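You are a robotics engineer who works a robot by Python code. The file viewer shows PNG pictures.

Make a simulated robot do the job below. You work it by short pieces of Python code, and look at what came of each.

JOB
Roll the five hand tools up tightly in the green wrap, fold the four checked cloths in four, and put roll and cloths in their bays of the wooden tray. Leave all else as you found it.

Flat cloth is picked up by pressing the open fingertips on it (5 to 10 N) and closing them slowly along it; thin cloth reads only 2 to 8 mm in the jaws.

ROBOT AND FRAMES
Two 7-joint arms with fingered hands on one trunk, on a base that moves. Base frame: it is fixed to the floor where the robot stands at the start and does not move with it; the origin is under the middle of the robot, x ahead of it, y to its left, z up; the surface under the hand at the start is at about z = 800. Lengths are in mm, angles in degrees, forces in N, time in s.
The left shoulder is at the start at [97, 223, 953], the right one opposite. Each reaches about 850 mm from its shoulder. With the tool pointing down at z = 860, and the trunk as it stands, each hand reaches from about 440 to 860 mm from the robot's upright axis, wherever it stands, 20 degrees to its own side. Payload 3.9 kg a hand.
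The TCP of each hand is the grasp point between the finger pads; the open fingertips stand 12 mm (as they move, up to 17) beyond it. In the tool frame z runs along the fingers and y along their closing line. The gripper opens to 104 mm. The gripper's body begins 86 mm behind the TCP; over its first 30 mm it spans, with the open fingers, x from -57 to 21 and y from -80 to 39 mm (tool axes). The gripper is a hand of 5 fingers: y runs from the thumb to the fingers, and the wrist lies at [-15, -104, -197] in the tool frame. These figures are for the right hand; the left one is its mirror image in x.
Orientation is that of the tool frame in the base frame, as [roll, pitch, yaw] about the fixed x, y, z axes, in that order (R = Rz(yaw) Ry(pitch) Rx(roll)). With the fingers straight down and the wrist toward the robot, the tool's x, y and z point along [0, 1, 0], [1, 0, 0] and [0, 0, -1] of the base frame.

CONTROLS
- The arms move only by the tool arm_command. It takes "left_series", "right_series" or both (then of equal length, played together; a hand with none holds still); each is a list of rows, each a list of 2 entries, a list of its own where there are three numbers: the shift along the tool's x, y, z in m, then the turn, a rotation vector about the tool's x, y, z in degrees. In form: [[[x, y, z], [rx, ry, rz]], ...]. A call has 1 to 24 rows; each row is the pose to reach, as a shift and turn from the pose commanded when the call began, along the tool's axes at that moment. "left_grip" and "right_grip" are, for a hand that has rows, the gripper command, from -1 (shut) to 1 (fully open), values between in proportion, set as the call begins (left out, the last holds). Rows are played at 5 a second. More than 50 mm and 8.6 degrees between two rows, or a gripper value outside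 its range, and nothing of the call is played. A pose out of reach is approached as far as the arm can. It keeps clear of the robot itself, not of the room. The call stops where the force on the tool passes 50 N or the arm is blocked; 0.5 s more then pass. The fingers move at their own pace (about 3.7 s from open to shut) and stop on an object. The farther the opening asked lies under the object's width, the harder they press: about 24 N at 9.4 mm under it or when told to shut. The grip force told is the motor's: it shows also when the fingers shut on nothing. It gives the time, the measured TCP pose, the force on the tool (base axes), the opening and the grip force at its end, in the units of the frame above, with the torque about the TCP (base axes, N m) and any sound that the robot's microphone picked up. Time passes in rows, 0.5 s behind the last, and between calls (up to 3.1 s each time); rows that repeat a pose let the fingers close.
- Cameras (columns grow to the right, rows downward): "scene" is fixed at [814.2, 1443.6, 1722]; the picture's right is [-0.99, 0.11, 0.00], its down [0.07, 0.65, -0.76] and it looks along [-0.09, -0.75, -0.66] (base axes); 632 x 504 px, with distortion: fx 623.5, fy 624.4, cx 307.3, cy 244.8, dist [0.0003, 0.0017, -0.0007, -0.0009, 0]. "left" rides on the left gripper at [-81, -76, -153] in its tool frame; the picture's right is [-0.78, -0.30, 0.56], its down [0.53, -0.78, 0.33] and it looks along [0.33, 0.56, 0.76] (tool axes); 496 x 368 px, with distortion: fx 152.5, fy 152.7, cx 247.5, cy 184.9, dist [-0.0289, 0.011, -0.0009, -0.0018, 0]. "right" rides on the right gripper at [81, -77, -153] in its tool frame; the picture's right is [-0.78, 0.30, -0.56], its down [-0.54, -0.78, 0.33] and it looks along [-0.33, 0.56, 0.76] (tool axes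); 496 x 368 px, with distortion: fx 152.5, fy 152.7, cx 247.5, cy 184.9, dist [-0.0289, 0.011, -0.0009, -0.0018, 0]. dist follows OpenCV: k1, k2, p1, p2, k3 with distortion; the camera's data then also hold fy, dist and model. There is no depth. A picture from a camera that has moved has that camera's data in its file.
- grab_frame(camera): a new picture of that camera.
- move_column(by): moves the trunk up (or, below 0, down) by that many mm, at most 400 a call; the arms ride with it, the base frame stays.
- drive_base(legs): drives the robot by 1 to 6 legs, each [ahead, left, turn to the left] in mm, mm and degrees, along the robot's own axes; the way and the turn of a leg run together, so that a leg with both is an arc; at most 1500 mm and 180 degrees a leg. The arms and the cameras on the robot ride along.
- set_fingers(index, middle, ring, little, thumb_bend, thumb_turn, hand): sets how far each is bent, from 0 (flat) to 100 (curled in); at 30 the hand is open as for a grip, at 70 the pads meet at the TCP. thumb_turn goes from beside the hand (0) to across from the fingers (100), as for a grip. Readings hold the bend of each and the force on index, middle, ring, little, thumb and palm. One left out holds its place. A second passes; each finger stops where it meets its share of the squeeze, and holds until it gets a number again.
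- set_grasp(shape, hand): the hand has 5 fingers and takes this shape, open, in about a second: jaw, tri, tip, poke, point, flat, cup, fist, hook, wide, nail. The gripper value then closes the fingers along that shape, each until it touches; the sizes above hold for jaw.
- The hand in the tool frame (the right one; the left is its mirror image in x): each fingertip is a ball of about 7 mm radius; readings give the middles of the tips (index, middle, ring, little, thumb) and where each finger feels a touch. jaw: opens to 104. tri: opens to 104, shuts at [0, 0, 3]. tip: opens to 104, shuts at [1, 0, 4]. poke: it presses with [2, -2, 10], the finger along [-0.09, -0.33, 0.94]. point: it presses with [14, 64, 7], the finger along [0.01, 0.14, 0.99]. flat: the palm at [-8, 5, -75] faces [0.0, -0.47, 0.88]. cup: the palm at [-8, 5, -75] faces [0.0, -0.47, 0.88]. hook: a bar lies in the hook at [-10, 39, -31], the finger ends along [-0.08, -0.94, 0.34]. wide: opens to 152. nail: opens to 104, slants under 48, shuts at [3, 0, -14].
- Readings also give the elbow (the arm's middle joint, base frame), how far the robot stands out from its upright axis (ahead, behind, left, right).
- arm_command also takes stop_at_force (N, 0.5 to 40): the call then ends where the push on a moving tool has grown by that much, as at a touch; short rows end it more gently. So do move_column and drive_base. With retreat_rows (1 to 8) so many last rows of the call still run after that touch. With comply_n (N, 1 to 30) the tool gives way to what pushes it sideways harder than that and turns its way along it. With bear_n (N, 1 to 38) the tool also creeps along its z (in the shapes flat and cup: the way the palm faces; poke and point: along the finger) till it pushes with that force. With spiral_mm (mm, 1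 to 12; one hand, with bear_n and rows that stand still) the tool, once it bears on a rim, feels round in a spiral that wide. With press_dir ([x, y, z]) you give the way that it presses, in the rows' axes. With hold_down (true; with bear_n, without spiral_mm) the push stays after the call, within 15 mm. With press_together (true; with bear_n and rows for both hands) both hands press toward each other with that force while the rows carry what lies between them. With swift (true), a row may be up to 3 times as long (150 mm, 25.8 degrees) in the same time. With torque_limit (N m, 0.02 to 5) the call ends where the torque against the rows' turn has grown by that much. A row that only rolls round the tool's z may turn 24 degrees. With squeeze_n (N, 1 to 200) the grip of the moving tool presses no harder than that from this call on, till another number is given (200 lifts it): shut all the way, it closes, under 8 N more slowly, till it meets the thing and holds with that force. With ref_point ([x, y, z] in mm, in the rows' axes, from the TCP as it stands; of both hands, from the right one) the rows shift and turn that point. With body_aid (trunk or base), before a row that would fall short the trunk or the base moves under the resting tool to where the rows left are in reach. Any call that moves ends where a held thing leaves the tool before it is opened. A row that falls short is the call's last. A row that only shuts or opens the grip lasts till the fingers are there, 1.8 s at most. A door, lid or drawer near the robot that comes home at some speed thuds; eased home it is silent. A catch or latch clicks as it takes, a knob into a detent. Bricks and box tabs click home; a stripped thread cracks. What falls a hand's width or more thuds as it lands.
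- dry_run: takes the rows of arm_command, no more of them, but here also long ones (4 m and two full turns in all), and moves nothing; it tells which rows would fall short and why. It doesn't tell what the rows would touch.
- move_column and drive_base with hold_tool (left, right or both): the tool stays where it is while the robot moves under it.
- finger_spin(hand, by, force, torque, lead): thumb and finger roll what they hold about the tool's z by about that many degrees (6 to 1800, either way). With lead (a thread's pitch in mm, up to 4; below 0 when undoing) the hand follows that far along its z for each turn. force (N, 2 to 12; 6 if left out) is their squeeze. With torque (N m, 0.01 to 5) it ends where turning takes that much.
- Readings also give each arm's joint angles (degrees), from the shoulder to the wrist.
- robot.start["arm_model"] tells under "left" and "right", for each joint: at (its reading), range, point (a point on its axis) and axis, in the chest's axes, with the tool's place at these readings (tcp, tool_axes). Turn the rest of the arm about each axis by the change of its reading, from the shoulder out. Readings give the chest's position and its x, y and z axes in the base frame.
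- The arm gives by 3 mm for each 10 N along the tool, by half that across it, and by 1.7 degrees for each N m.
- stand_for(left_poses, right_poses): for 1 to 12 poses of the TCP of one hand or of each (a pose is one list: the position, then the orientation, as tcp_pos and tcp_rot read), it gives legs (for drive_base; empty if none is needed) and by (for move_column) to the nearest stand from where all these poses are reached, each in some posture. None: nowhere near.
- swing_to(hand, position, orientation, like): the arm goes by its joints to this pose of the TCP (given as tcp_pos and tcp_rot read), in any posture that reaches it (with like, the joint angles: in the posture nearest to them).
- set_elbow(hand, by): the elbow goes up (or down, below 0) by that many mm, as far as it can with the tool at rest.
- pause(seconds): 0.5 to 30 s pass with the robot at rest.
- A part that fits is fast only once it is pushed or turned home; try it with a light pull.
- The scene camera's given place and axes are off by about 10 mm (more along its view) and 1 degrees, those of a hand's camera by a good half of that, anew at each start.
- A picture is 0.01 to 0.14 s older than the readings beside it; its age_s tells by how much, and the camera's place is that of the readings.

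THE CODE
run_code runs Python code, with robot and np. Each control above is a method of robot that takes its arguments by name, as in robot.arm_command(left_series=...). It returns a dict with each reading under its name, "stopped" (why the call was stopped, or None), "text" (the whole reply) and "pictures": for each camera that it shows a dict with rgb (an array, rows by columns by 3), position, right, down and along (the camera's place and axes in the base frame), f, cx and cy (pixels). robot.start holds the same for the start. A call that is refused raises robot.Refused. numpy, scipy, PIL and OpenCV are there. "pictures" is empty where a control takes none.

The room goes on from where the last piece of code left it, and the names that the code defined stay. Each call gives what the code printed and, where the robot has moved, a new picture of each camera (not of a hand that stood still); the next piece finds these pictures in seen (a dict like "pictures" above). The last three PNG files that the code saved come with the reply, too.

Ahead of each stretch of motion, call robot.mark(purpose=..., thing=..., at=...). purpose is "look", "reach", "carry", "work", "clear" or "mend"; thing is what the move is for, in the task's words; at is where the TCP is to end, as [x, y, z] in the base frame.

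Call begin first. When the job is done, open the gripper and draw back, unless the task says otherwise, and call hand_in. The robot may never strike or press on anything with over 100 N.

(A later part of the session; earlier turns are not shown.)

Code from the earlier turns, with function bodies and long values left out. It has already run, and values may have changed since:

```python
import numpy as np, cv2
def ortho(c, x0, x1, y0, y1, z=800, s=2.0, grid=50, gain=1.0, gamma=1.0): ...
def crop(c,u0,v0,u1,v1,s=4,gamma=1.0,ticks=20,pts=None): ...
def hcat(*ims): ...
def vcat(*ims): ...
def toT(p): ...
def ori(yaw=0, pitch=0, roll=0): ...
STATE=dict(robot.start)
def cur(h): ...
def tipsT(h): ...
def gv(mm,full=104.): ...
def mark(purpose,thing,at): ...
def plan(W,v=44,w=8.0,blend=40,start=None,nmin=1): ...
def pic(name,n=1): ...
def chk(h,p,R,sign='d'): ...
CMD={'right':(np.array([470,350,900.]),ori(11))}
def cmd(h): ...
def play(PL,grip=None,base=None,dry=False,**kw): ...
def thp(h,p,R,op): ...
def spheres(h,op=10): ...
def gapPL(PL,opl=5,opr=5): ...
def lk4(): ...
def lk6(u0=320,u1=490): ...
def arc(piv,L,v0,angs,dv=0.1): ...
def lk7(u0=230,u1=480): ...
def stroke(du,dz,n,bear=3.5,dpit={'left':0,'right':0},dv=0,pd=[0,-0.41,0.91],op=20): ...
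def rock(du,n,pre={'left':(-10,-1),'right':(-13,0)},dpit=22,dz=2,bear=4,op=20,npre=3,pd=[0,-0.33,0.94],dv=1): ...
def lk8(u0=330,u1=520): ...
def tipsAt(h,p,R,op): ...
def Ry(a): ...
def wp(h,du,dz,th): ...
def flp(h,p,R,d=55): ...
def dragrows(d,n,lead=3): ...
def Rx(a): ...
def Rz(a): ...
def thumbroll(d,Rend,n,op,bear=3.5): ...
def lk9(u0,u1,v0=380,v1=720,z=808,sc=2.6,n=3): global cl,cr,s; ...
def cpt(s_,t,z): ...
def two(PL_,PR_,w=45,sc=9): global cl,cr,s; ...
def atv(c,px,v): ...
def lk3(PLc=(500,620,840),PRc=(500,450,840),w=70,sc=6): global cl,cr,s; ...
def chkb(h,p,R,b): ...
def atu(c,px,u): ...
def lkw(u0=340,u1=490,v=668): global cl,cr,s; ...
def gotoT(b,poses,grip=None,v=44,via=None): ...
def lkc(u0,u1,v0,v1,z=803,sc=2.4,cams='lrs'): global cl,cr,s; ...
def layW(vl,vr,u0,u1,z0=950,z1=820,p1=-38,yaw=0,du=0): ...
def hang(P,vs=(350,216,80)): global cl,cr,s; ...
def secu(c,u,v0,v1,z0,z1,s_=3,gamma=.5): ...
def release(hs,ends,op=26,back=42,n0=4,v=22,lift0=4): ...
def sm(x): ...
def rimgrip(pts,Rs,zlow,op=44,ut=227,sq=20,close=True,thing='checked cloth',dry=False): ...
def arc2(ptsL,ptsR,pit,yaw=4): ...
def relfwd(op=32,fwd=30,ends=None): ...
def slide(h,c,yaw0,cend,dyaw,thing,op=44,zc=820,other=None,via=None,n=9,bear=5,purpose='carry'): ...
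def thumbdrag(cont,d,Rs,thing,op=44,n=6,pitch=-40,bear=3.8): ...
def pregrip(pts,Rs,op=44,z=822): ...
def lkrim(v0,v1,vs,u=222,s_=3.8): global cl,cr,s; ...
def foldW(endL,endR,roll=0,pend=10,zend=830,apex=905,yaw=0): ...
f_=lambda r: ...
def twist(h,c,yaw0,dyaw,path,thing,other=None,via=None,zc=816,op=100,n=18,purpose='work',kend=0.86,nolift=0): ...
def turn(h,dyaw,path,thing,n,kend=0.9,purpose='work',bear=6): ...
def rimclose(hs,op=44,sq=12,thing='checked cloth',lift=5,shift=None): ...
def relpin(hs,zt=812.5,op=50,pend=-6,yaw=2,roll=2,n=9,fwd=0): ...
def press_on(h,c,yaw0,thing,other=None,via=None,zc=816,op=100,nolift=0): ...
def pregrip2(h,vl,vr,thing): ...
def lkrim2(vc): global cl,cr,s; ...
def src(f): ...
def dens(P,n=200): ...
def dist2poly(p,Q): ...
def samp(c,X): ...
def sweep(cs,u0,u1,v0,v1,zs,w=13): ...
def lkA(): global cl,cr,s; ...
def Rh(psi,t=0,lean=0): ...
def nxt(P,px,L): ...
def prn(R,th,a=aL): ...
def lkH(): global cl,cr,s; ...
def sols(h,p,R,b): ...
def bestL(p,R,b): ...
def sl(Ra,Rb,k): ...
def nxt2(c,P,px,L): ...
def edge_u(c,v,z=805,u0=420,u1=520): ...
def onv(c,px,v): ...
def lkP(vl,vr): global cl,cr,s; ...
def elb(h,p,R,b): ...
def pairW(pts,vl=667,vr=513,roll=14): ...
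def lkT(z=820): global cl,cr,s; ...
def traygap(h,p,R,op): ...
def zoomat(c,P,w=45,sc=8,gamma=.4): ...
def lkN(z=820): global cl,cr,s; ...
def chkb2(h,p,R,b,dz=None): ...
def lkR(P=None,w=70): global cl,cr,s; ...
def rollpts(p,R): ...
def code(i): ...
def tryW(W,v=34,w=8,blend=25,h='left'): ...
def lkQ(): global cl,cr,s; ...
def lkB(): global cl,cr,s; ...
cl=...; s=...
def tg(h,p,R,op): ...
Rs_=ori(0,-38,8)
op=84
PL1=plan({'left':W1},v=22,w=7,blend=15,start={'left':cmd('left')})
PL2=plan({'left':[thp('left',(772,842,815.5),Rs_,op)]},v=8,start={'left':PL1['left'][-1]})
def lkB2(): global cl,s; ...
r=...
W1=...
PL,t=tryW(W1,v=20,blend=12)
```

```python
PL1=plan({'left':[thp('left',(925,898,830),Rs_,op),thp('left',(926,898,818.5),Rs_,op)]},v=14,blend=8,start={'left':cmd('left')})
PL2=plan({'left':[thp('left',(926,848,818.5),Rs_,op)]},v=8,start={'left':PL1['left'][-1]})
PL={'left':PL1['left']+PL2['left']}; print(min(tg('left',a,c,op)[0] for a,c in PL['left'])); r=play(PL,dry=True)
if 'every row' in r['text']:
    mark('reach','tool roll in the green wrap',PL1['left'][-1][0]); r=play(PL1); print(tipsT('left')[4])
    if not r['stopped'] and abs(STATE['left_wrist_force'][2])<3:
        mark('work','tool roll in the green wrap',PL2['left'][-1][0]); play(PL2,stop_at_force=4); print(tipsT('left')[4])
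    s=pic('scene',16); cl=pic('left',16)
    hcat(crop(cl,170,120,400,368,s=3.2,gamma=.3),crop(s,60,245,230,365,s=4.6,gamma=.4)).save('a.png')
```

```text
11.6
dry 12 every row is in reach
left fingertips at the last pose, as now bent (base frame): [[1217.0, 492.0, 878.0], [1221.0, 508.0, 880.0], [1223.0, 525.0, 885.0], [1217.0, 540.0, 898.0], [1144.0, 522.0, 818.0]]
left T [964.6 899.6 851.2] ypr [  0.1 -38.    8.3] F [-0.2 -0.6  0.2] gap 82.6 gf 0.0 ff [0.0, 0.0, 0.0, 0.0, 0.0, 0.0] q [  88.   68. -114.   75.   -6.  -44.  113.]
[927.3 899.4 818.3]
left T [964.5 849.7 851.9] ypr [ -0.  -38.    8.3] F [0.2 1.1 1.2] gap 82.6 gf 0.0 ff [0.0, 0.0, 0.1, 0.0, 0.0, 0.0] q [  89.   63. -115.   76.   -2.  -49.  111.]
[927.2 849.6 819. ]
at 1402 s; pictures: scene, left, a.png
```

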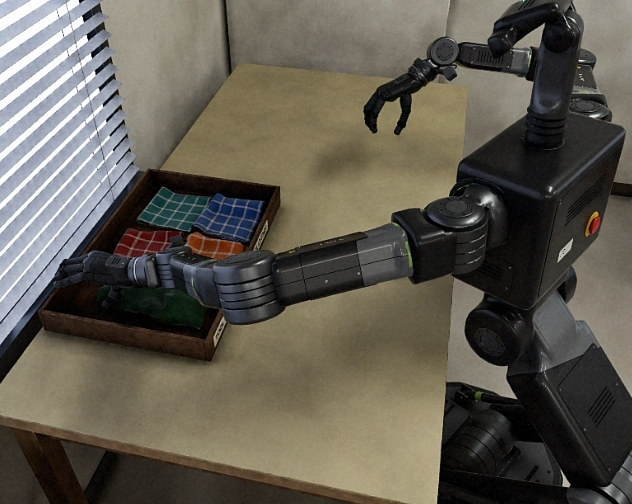

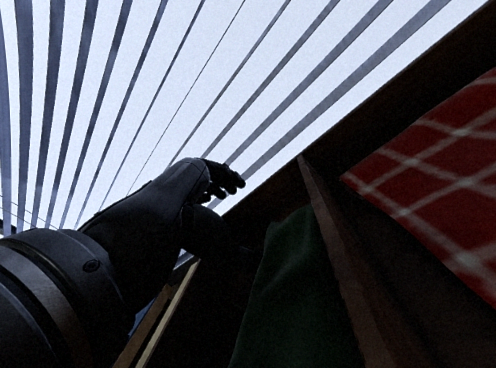

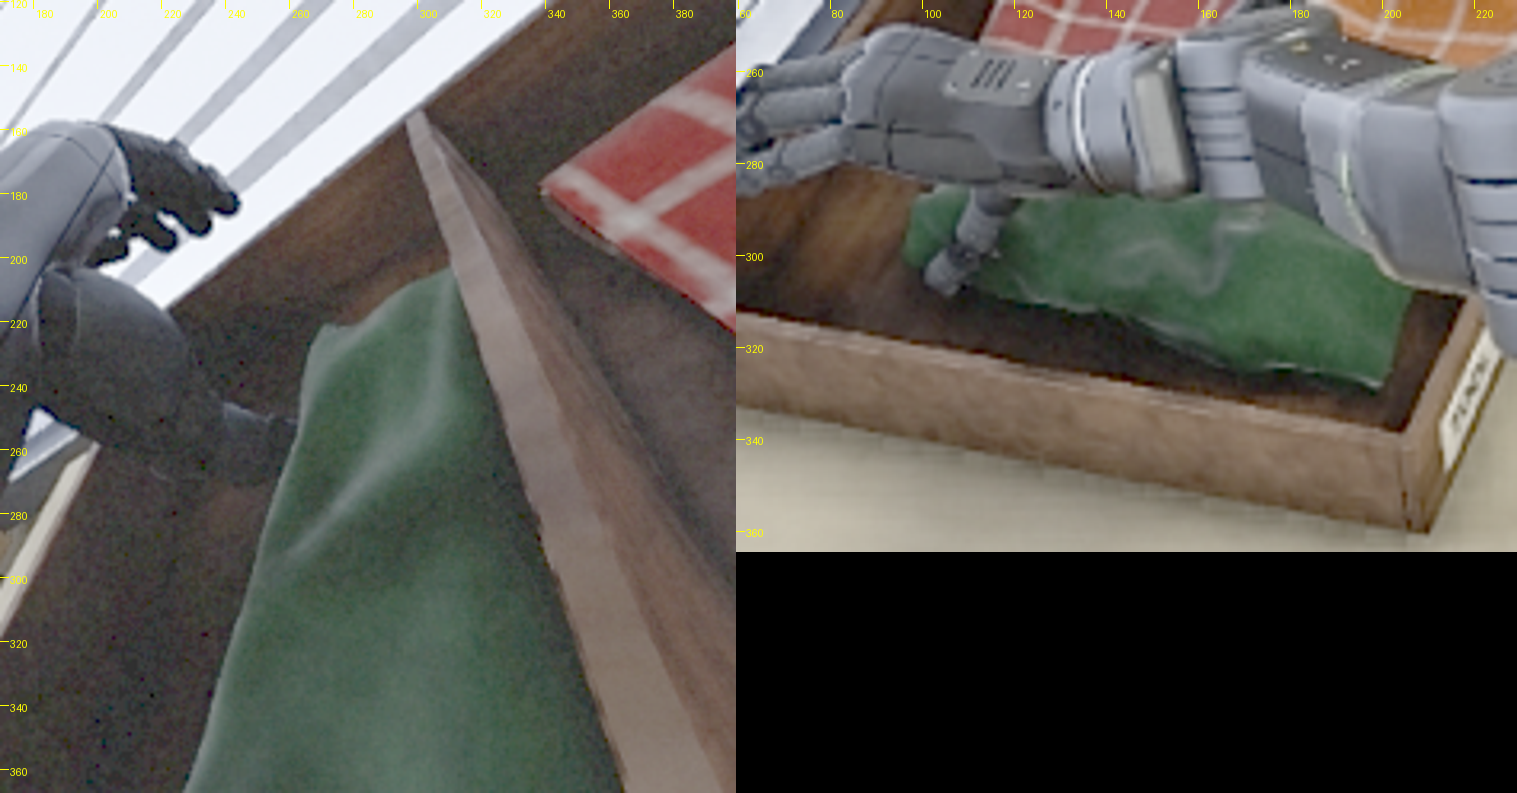

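```python
CMD.clear()
W1=[thp('left',(927,842,818.5),Rs_,op),thp('left',(927,842,818.5),Rs_,op)]
PLa=plan({'left':[thp('left',(927,842,818.5),Rs_,op)]},v=4)
mark('work','tool roll in the green wrap',PLa['left'][-1][0]); play(PLa,stop_at_force=3.5); CMD.clear()
W1=[thp('left',(925,858,823),Rs_,op),thp('left',(900,885,850),Rs_,op),thp('left',(790,893,880),Rs_,op)]
PL,t=tryW(W1,v=22,blend=12); print(t,min(tg('left',a,c,op)[0] for a,c in PL['left']))
def lkB3():
    global s,cl
    s=pic('scene',16); cl=pic('left',20); print(cl['position'])
    vcat(ortho(cl,660,1040,740,950,z=814,s=3.2,gamma=.3,grid=20).rotate(-90,expand=True),ortho(s,660,1040,740,950,z=814,s=3.2,gamma=.38,grid=20).rotate(-90,expand=True)).save('a.png')
    crop(cl,220,130,420,368,s=4,gamma=.3).save('b.png')
if 'every row' in t:
    mark('clear','tool roll in the green wrap',PL['left'][-1][0]); play(PL); lkB3()
```

```text
left T [964.2 843.2 852.1] ypr [ -0.  -37.8   7.9] F [-0.5  2.9  2.5] gap 86.4 gf 0.1 ff [0.0, 0.0, 0.0, 0.0, 0.8, 0.0] q [  89.   62. -115.   76.   -2.  -49.  111.]
every row is in reach 18.9
left T [827.8 891.6 910.7] ypr [ -0.3 -38.3   8.2] F [-0.3 -0.5  0.1] gap 82.9 gf 0.2 ff [0.0, 0.1, 0.0, 0.0, 0.0, 0.1] q [  95.   88. -114.  115.   -4.  -62.  100.]
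[685.4 790.6 973.8]
at 1406 s; pictures: scene, left, a.png, b.png
```

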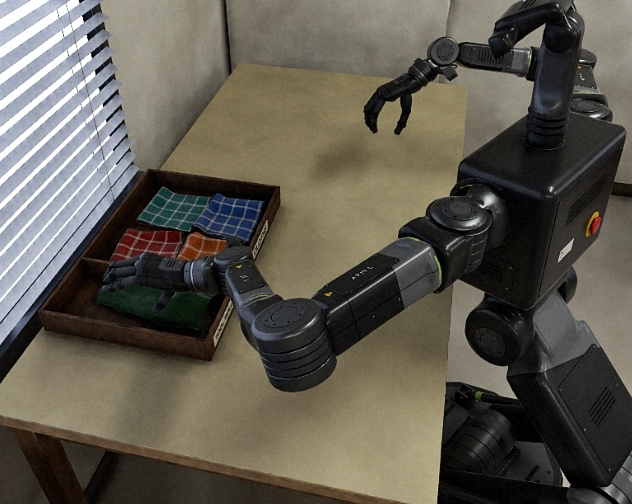

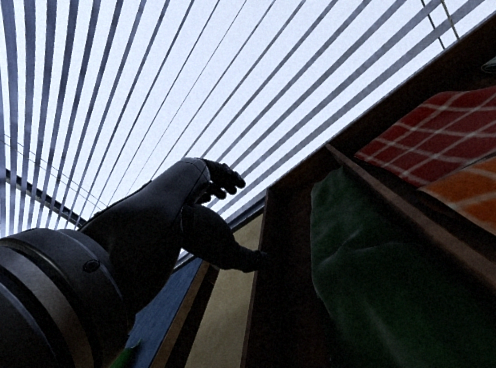

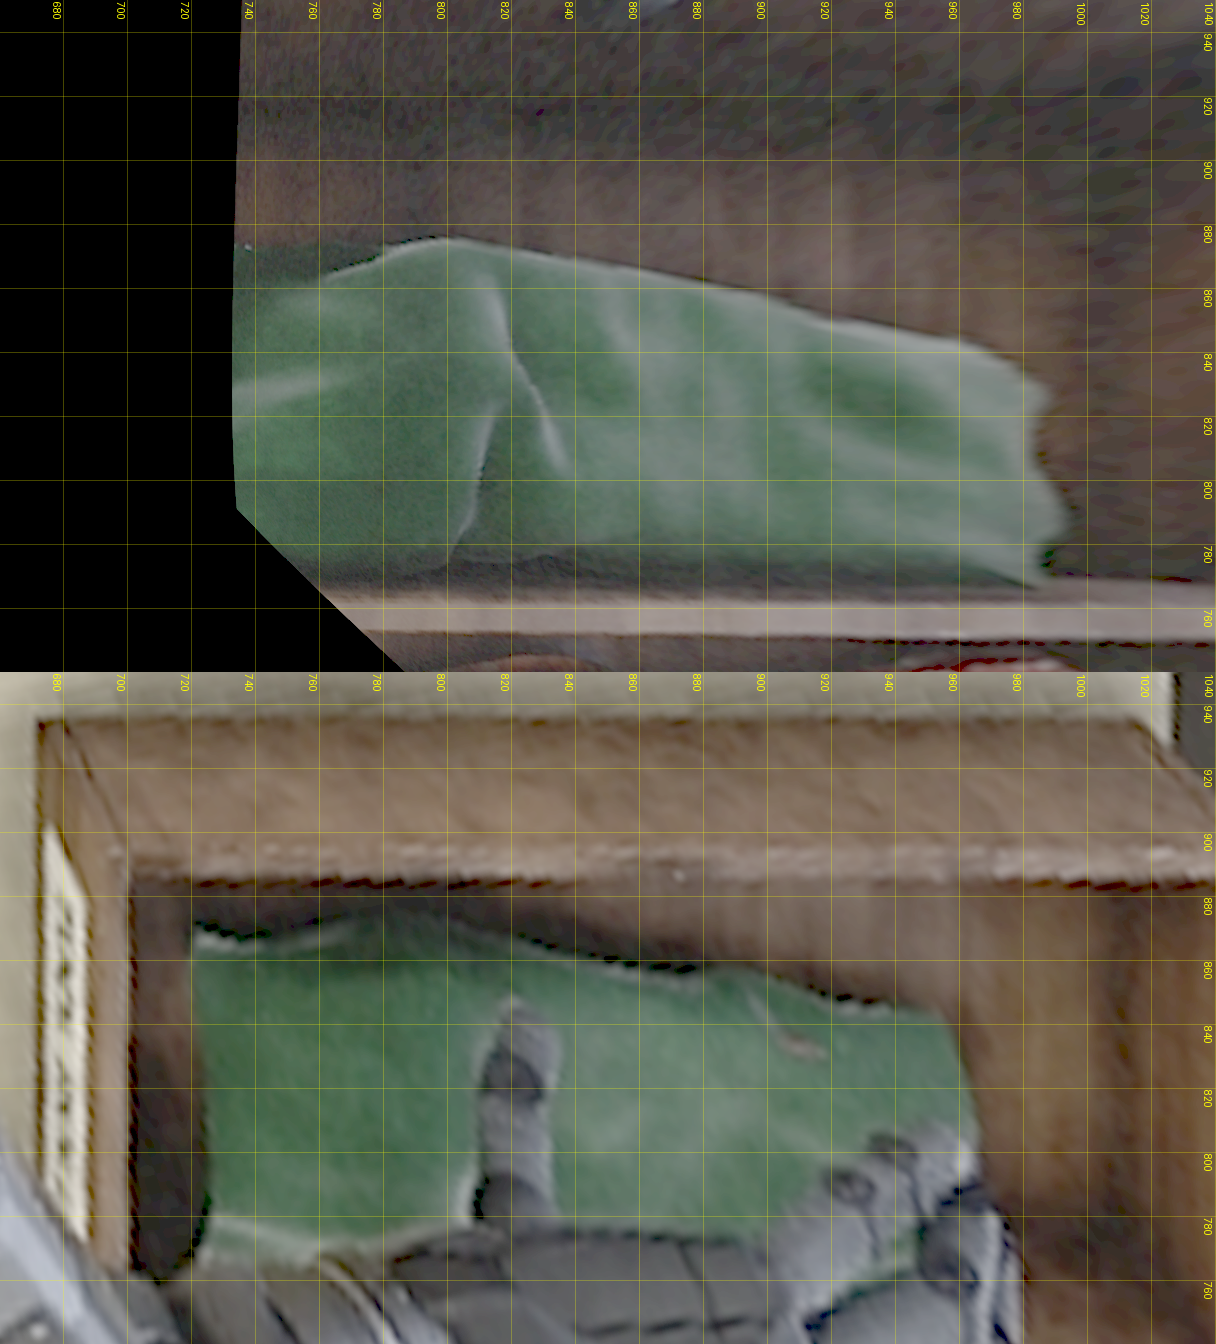

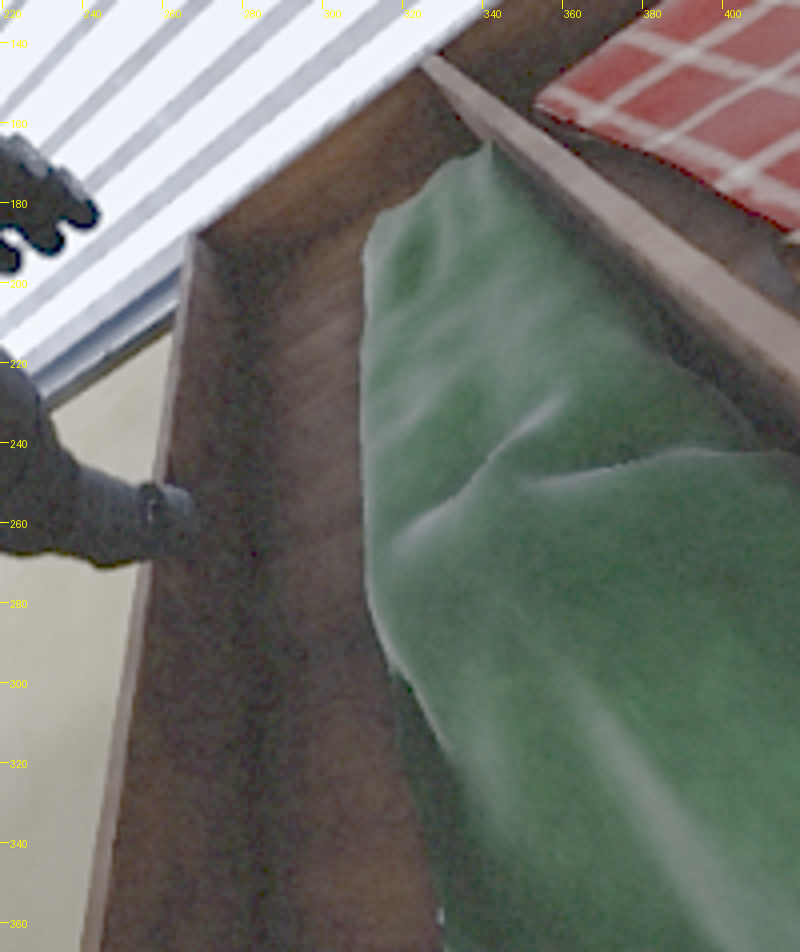

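```python
PL1=plan({'left':[thp('left',(830,893,845),Rs_,op),thp('left',(834,890,818.5),Rs_,op)]},v=20,blend=12,start={'left':cmd('left')})
PL2=plan({'left':[thp('left',(834,840,818.5),Rs_,op)]},v=8,start={'left':PL1['left'][-1]})
PL={'left':PL1['left']+PL2['left']}; print(min(tg('left',a,c,op)[0] for a,c in PL['left'])); r=play(PL,dry=True)
if 'every row' in r['text']:
    mark('reach','tool roll in the green wrap',PL1['left'][-1][0]); r=play(PL1); print(tipsT('left')[4])
    if not r['stopped'] and abs(STATE['left_wrist_force'][2])<3:
        mark('work','tool roll in the green wrap',PL2['left'][-1][0]); play(PL2,stop_at_force=4); print(tipsT('left')[4])
    s=pic('scene',16); cl=pic('left',16)
    hcat(crop(cl,170,120,400,368,s=3.2,gamma=.3),crop(s,70,245,240,365,s=4.6,gamma=.4)).save('a.png')
```

```text
16.7
dry 14 every row is in reach
left fingertips at the last pose, as now bent (base frame): [[1126.0, 510.0, 877.0], [1130.0, 526.0, 878.0], [1131.0, 543.0, 883.0], [1125.0, 559.0, 897.0], [1053.0, 540.0, 817.0]]
left T [872.3 888.2 849.7] ypr [ -0.1 -38.3   8. ] F [-0.1 -0.8  0.7] gap 82.9 gf 0.1 ff [0.0, 0.1, 0.1, 0.0, 0.6, 0.0] q [  92.   78. -120.  100.  -10.  -58.  113.]
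[834.5 888.6 816.5]
STOPPED: stopped in row 8 (left hand): the force on the tool changed by as much as was asked; the commanded pose now lies on the row's line, as far along as the tool got
left T [872.1 842.3 849.5] ypr [ -0.4 -38.2   8.2] F [-0.4  1.2  1.4] gap 84.0 gf 0.0 ff [0.0, 0.0, 0.0, 0.1, 0.6, 0.0] q [  90.   72. -118.  100.   -7.  -64.  112.]
[834.3 842.8 816.4]
at 1410 s; pictures: scene, left, a.png
```

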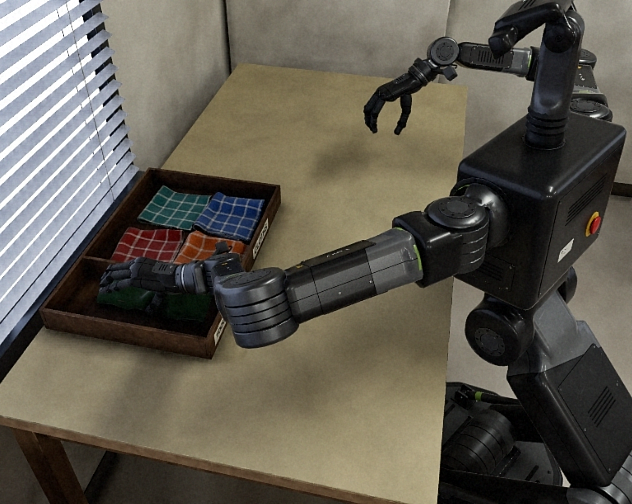

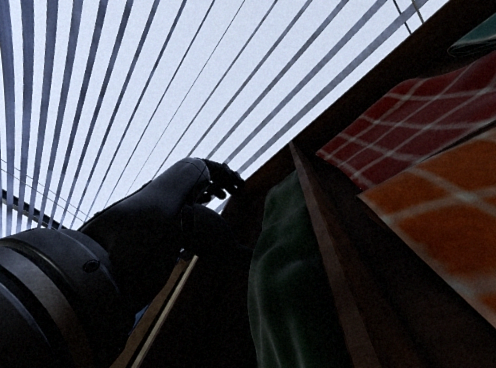

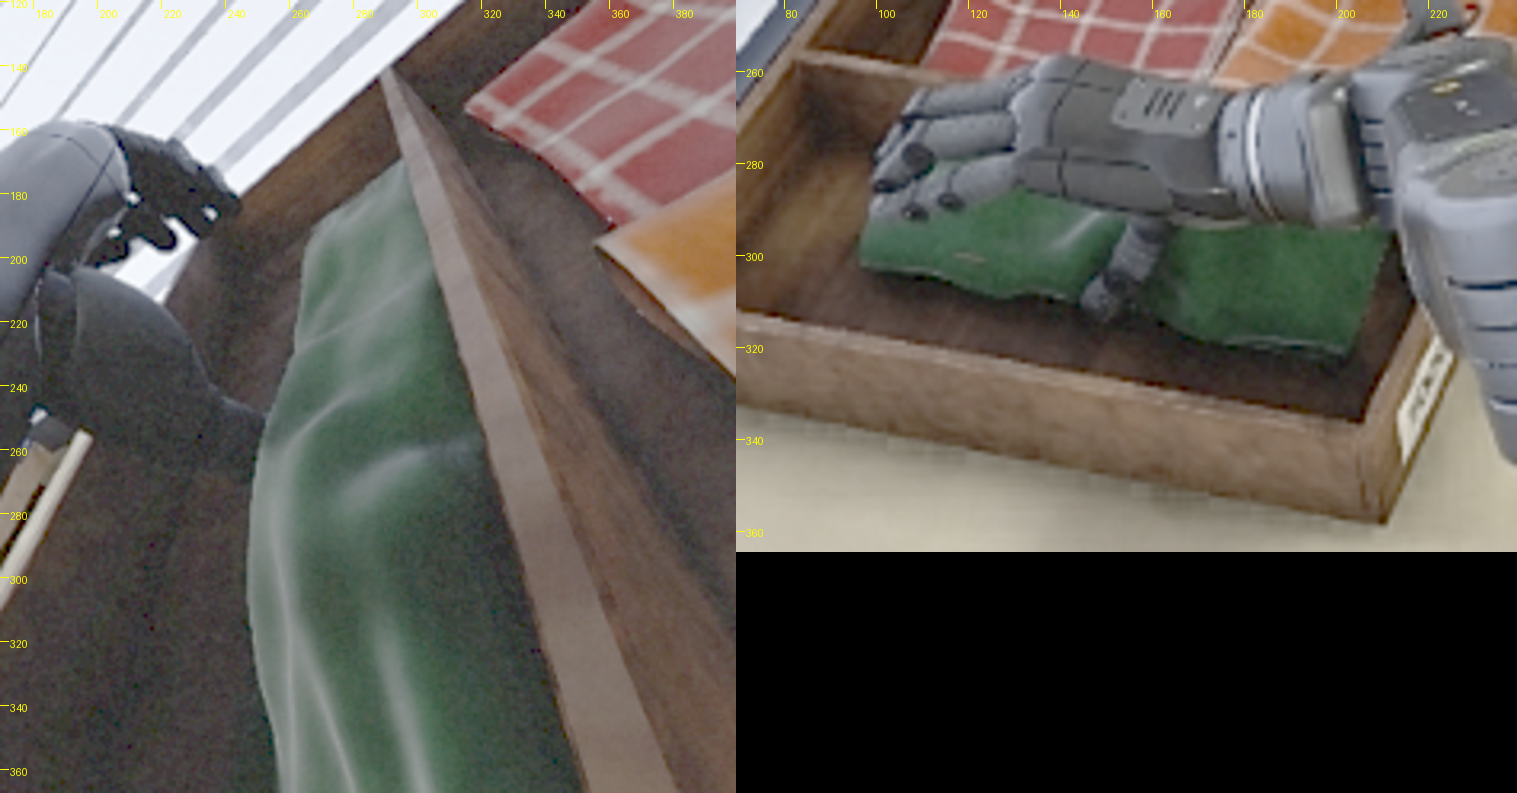

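```python
CMD.clear()
PL1=plan({'left':[thp('left',(832,862,822),Rs_,op),thp('left',(800,874,824),Rs_,op),thp('left',(768,872,820),Rs_,op)]},v=16,blend=10)
PL2=plan({'left':[thp('left',(768,828,819.5),Rs_,op)]},v=8,start={'left':PL1['left'][-1]})
PL={'left':PL1['left']+PL2['left']}; print(min(tg('left',a,c,op)[0] for a,c in PL['left'])); r=play(PL,dry=True)
if 'every row' in r['text']:
    mark('reach','tool roll in the green wrap',PL1['left'][-1][0]); r=play(PL1); print(tipsT('left')[4])
    if not r['stopped'] and abs(STATE['left_wrist_force'][2])<3:
        mark('work','tool roll in the green wrap',PL2['left'][-1][0]); play(PL2,stop_at_force=2.5); print(tipsT('left')[4])
    s=pic('scene',16); cl=pic('left',16)
    hcat(crop(cl,170,120,400,368,s=3.2,gamma=.3),crop(s,70,245,240,365,s=4.6,gamma=.4)).save('a.png')
```

```text
11.8
dry 14 every row is in reach
left fingertips at the last pose, as now bent (base frame): [[1060.0, 521.0, 879.0], [1063.0, 538.0, 881.0], [1065.0, 554.0, 886.0], [1059.0, 570.0, 900.0], [986.0, 551.0, 820.0]]
left T [804.9 871.7 853. ] ypr [  0.1 -38.2   8.2] F [ 0.2 -0.4  0.2] gap 84.3 gf 0.0 ff [0.0, 0.0, 0.0, 0.0, 0.0, 0.0] q [  88.   82. -118.  114.  -12.  -70.  111.]
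[767.1 871.9 819.9]
left T [805.8 828.1 852.4] ypr [  0.2 -38.1   8.1] F [-0.4 -0.1  0.4] gap 84.3 gf 0.0 ff [0.1, 0.1, 0.0, 0.0, 0.0, 0.0] q [  90.   74. -120.  114.   -8.  -76.  112.]
[767.9 828.3 819.4]
at 1415 s; pictures: scene, left, a.png
```

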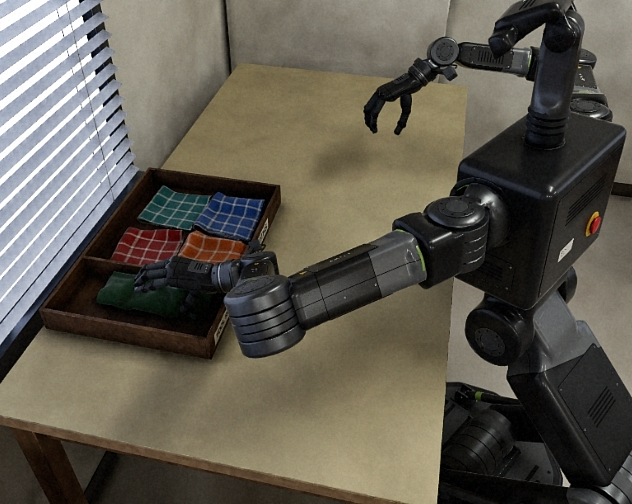

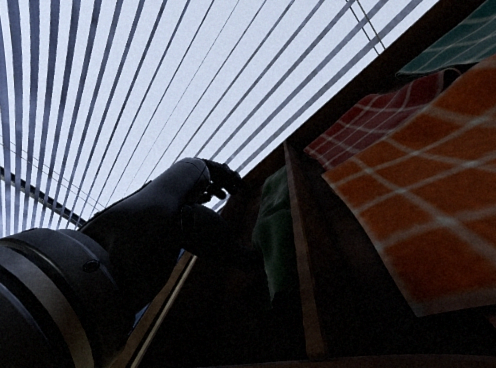

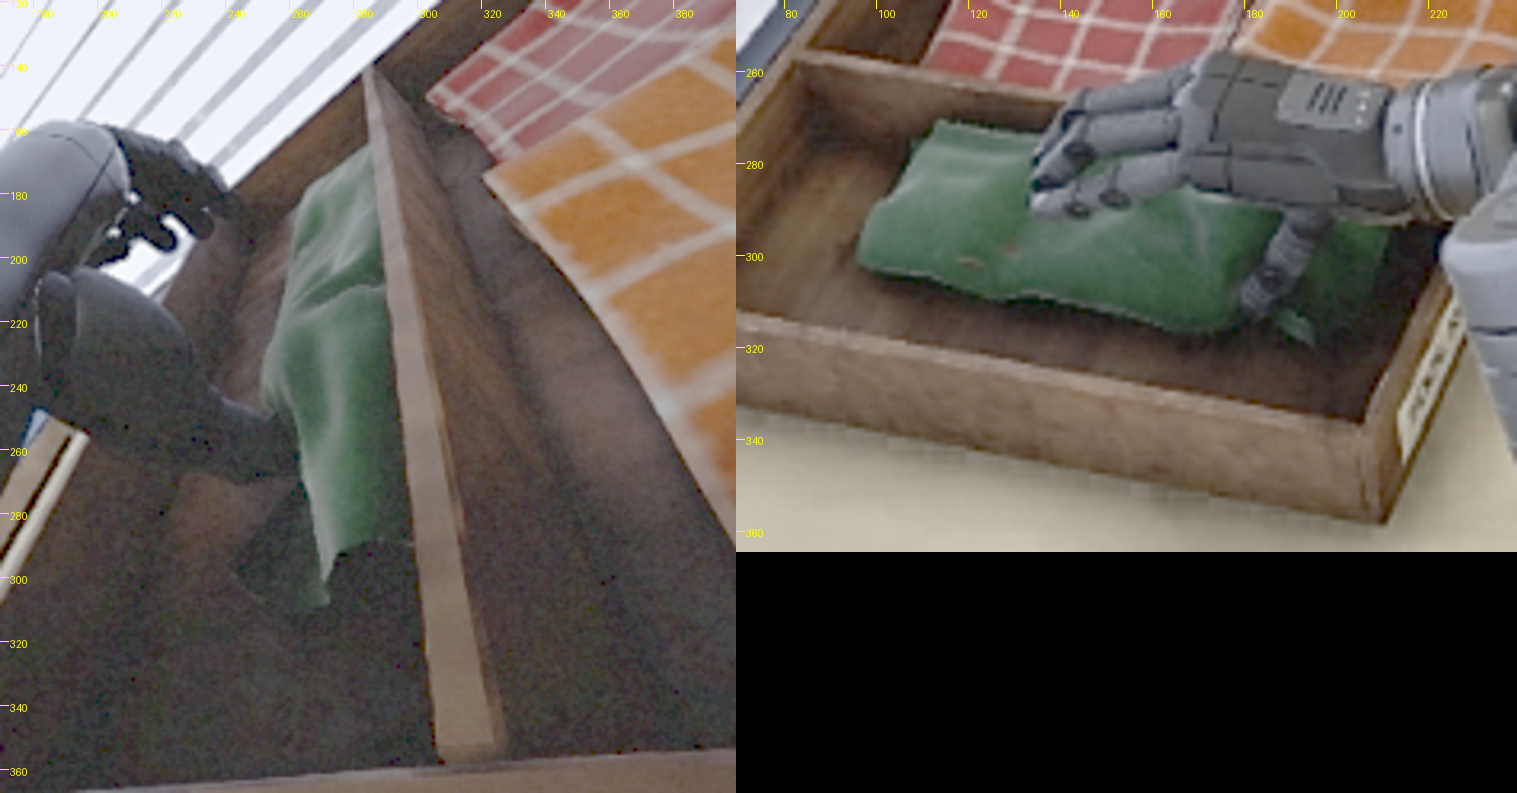

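```python
CMD.clear()
W1=[thp('left',(768,838,826),Rs_,op),thp('left',(764,858,868),Rs_,op),(np.array([755,878,935.]),ori(0,-18,3)),(np.array([725,885,945.]),ori(0,-6,0))]
PL,t=tryW(W1,v=26,blend=14); print(t,min(tg('left',a,c,op)[0] for a,c in PL['left']))
if 'every row' in t:
    mark('clear','tool roll in the green wrap',PL['left'][-1][0]); play(PL); lkB3()
    zoomat(cl,(820,810,815),w=60,sc=9,gamma=.3).save('b.png')
```

```text
every row is in reach 16.4
left T [724.4 885.1 945. ] ypr [ 0.  -6.2 -0.1] F [-0.1 -0.1  0. ] gap 84.3 gf 0.1 ff [0.1, 0.1, 0.1, 0.0, 0.1, 0.0] q [107.  98. -99. 124.  53. -70.  62.]
[ 636.3  804.1 1086.8]
at 1417 s; pictures: scene, left, a.png, b.png
```

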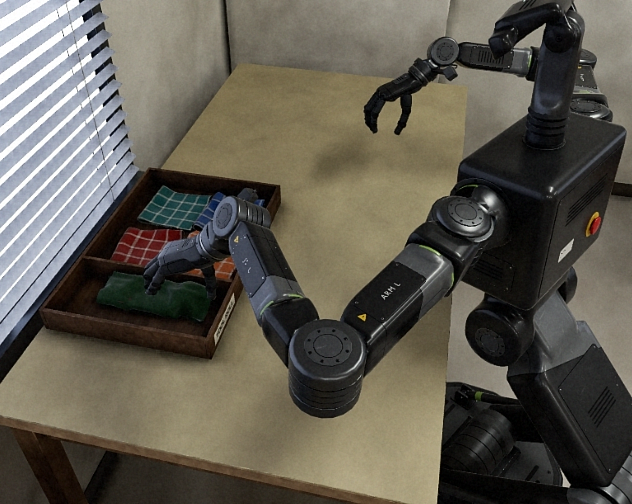

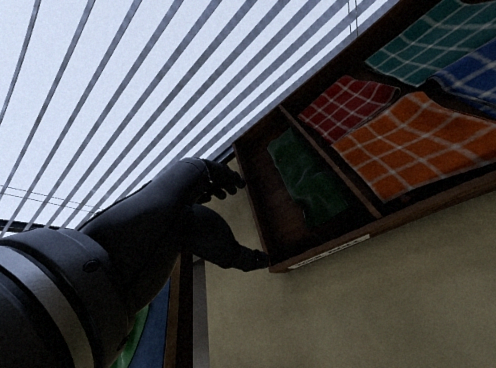

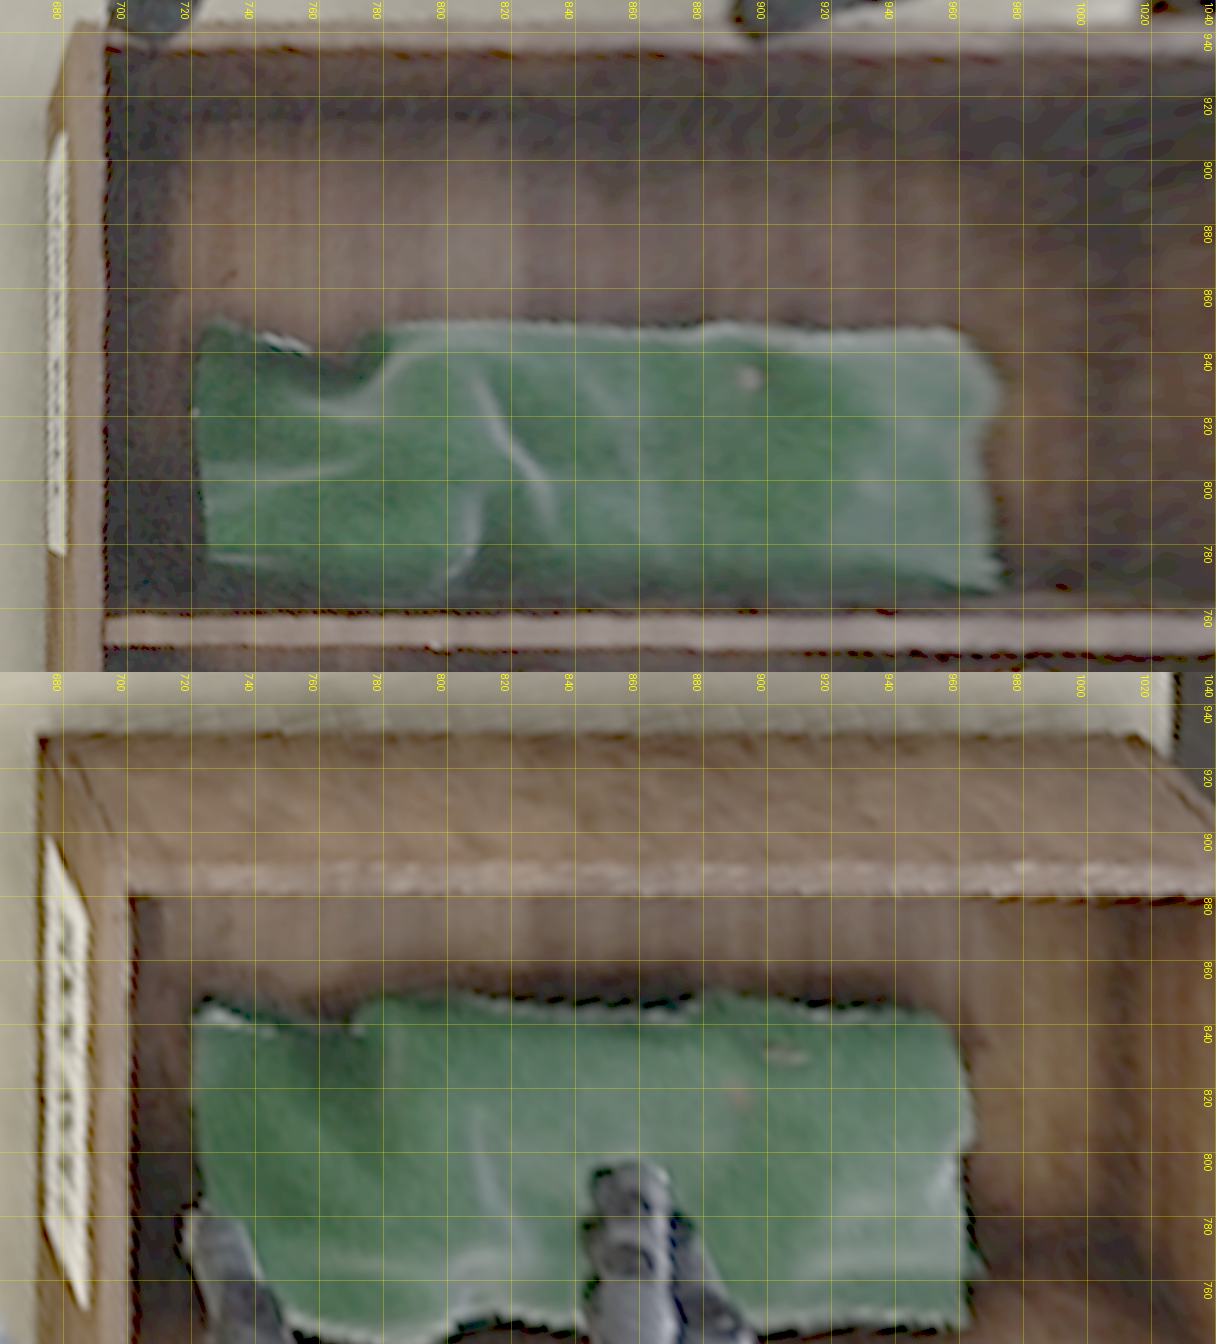

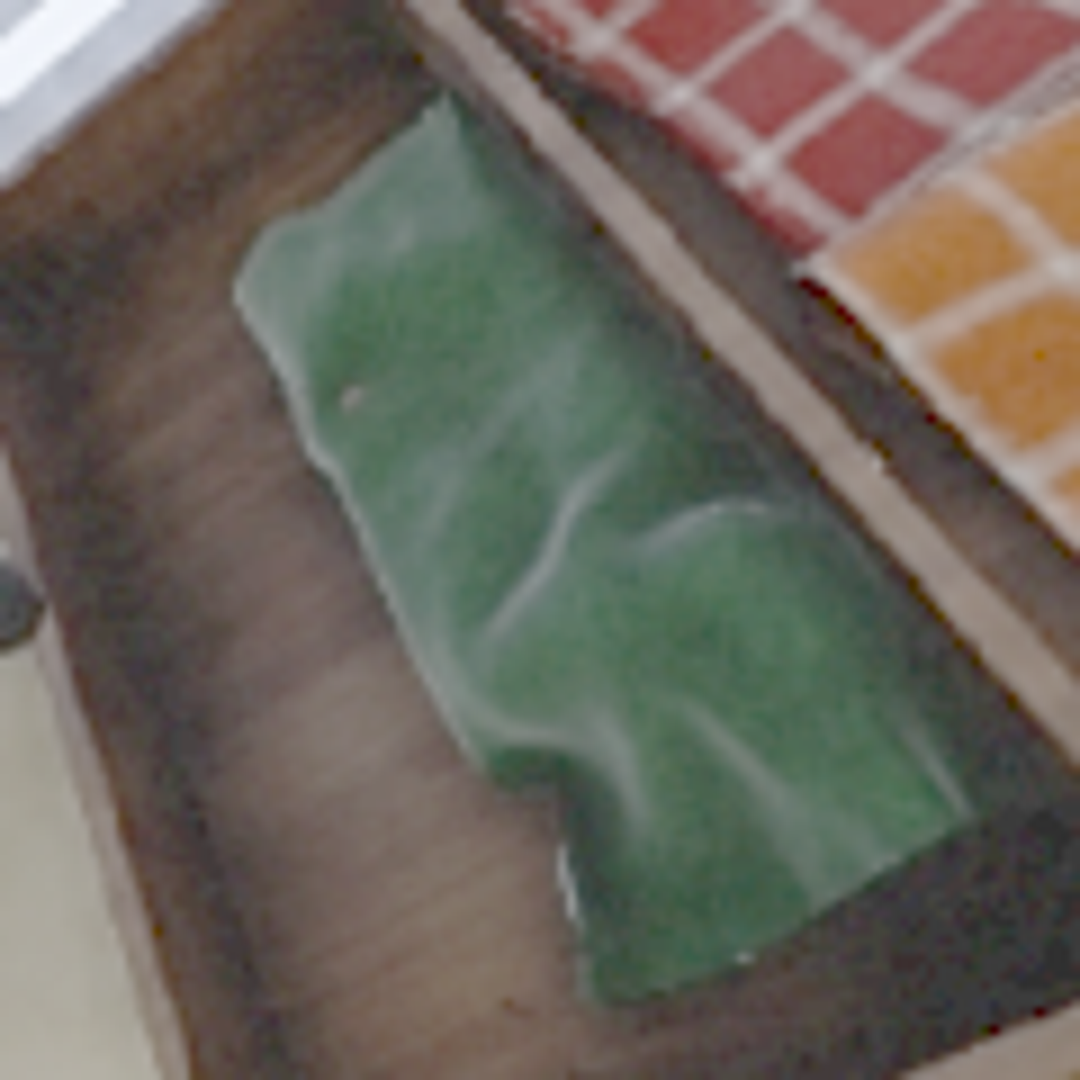

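```python
pr,Rr=cur('right')
W={'left':[(np.array([655,790,975.]),ori(-8,-6,0)),(np.array([575,660,975.]),ori(-16,-6,0))],'right':[(pr+np.array([-8,-4,12.]),Rr)]}
PL=plan(W,v=34,blend=30,start={'left':cmd('left'),'right':(pr,Rr)}); print(gapPL(PL,104,104)); r=play(PL,dry=True)
if 'every row is in reach' in r['text']:
    CMD.pop('right',None)
    mark('clear','wooden tray with roll and cloths',PL['left'][-1][0]); play(PL,grip={'left':1,'right':1})
    s=pic('scene',20); cl=pic('left',12); cr=pic('right',12)
    crop(s,30,150,300,370,s=5,gamma=.42,ticks=0).save('a.png')
    hcat(ortho(cl,660,1040,395,940,z=815,s=1.5,gamma=.33,grid=20),ortho(s,660,1040,395,940,z=815,s=1.5,gamma=.42,grid=20)).save('b.png')
```

```text
(np.float64(309.5), 34, 2)
dry 10 every row is in reach
left fingertips at the last pose, as now bent (base frame): [[788.0, 418.0, 977.0], [798.0, 432.0, 977.0], [807.0, 447.0, 981.0], [814.0, 460.0, 996.0], [710.0, 478.0, 968.0]]
right fingertips at the last pose, as now bent (base frame): [[519.0, 117.0, 976.0], [522.0, 100.0, 973.0], [523.0, 84.0, 974.0], [526.0, 66.0, 984.0], [461.0, 104.0, 963.0]]
left T [574.7 660.6 976.3] ypr [-15.8  -6.1  -0.4] F [ 0.1 -0.4  0.1] gap 101.8 gf 0.0 ff [0.0, 0.0, 0.1, 0.0, 0.0, 0.1] q [111.  62. -96. 144.  58. -93.  96.]
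right T [433.  253.2 972.2] ypr [ 24.2 -12.2  10.1] F [-0.2 -0.4 -1.1] gap 103.6 gf 0.0 ff [0.1, 0.0, 0.0, 0.1, 0.0, 0.1] q [ 88.  66. -78. 104. 115. -53. -23.]
at 1420 s; pictures: scene, right, left, a.png, b.png
```

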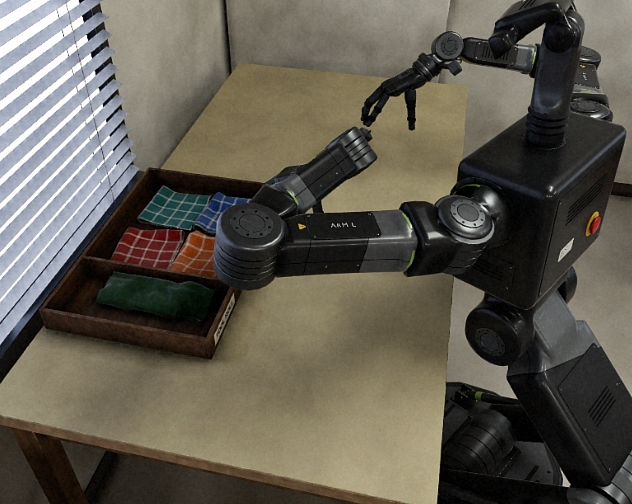

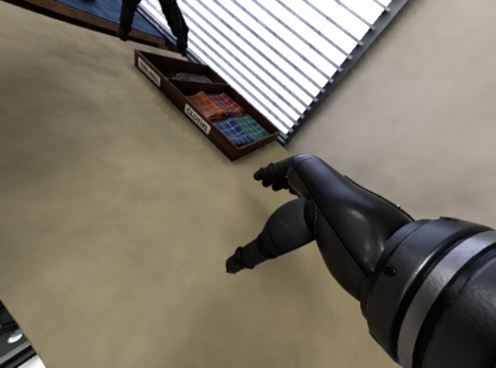

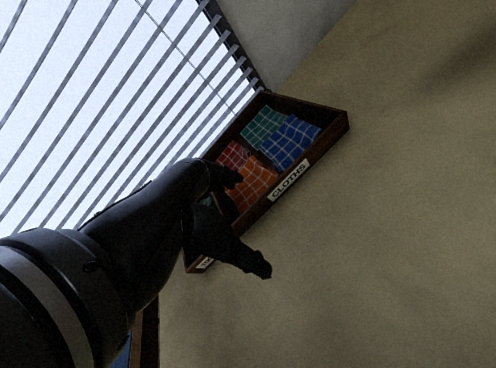

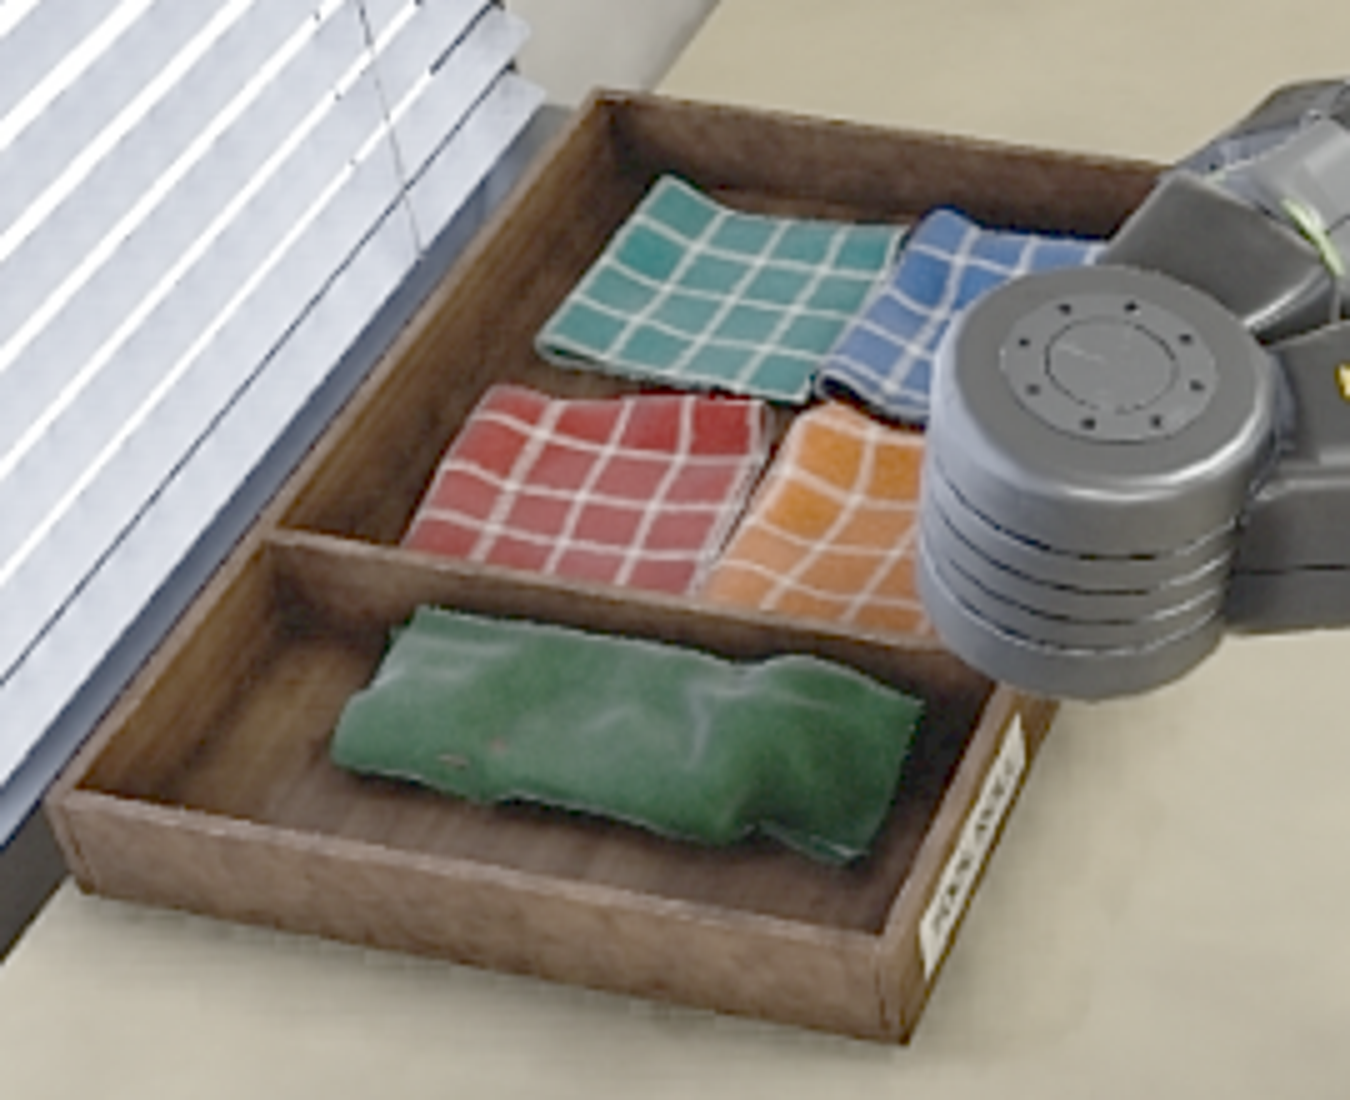

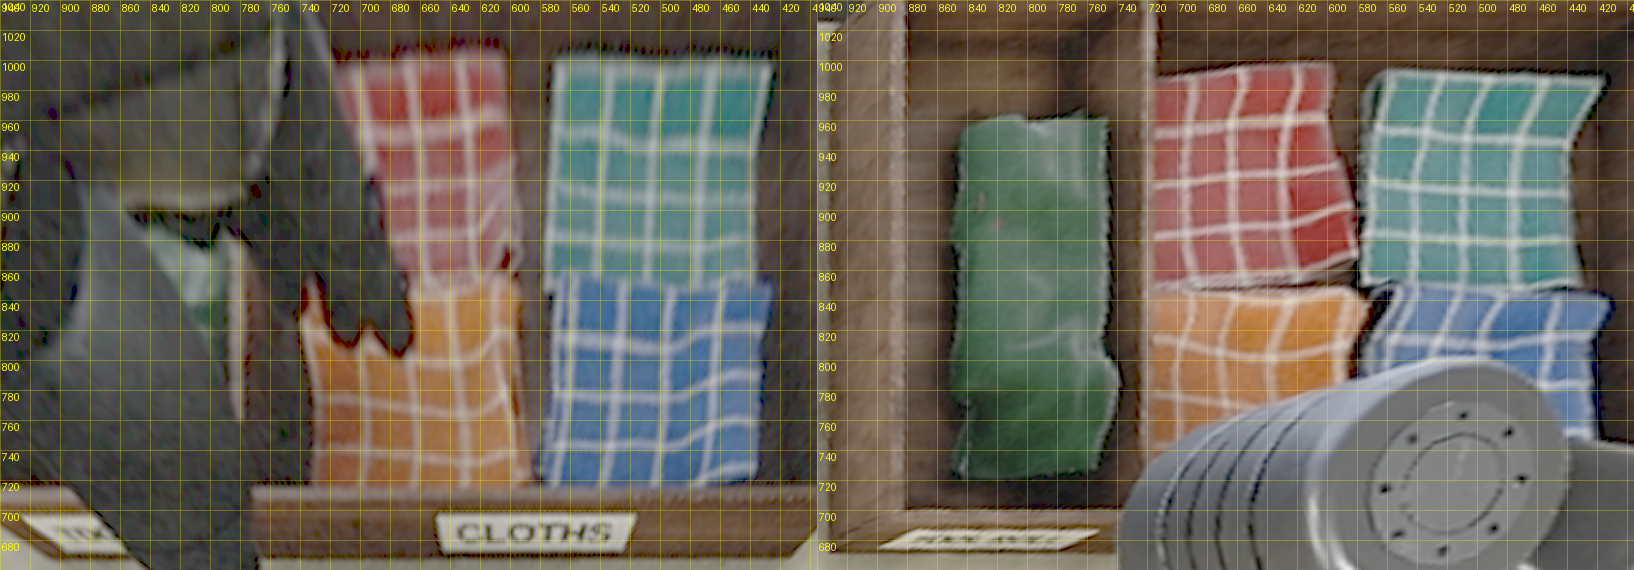

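Request:
hand_in()

```text
Handed in.
```

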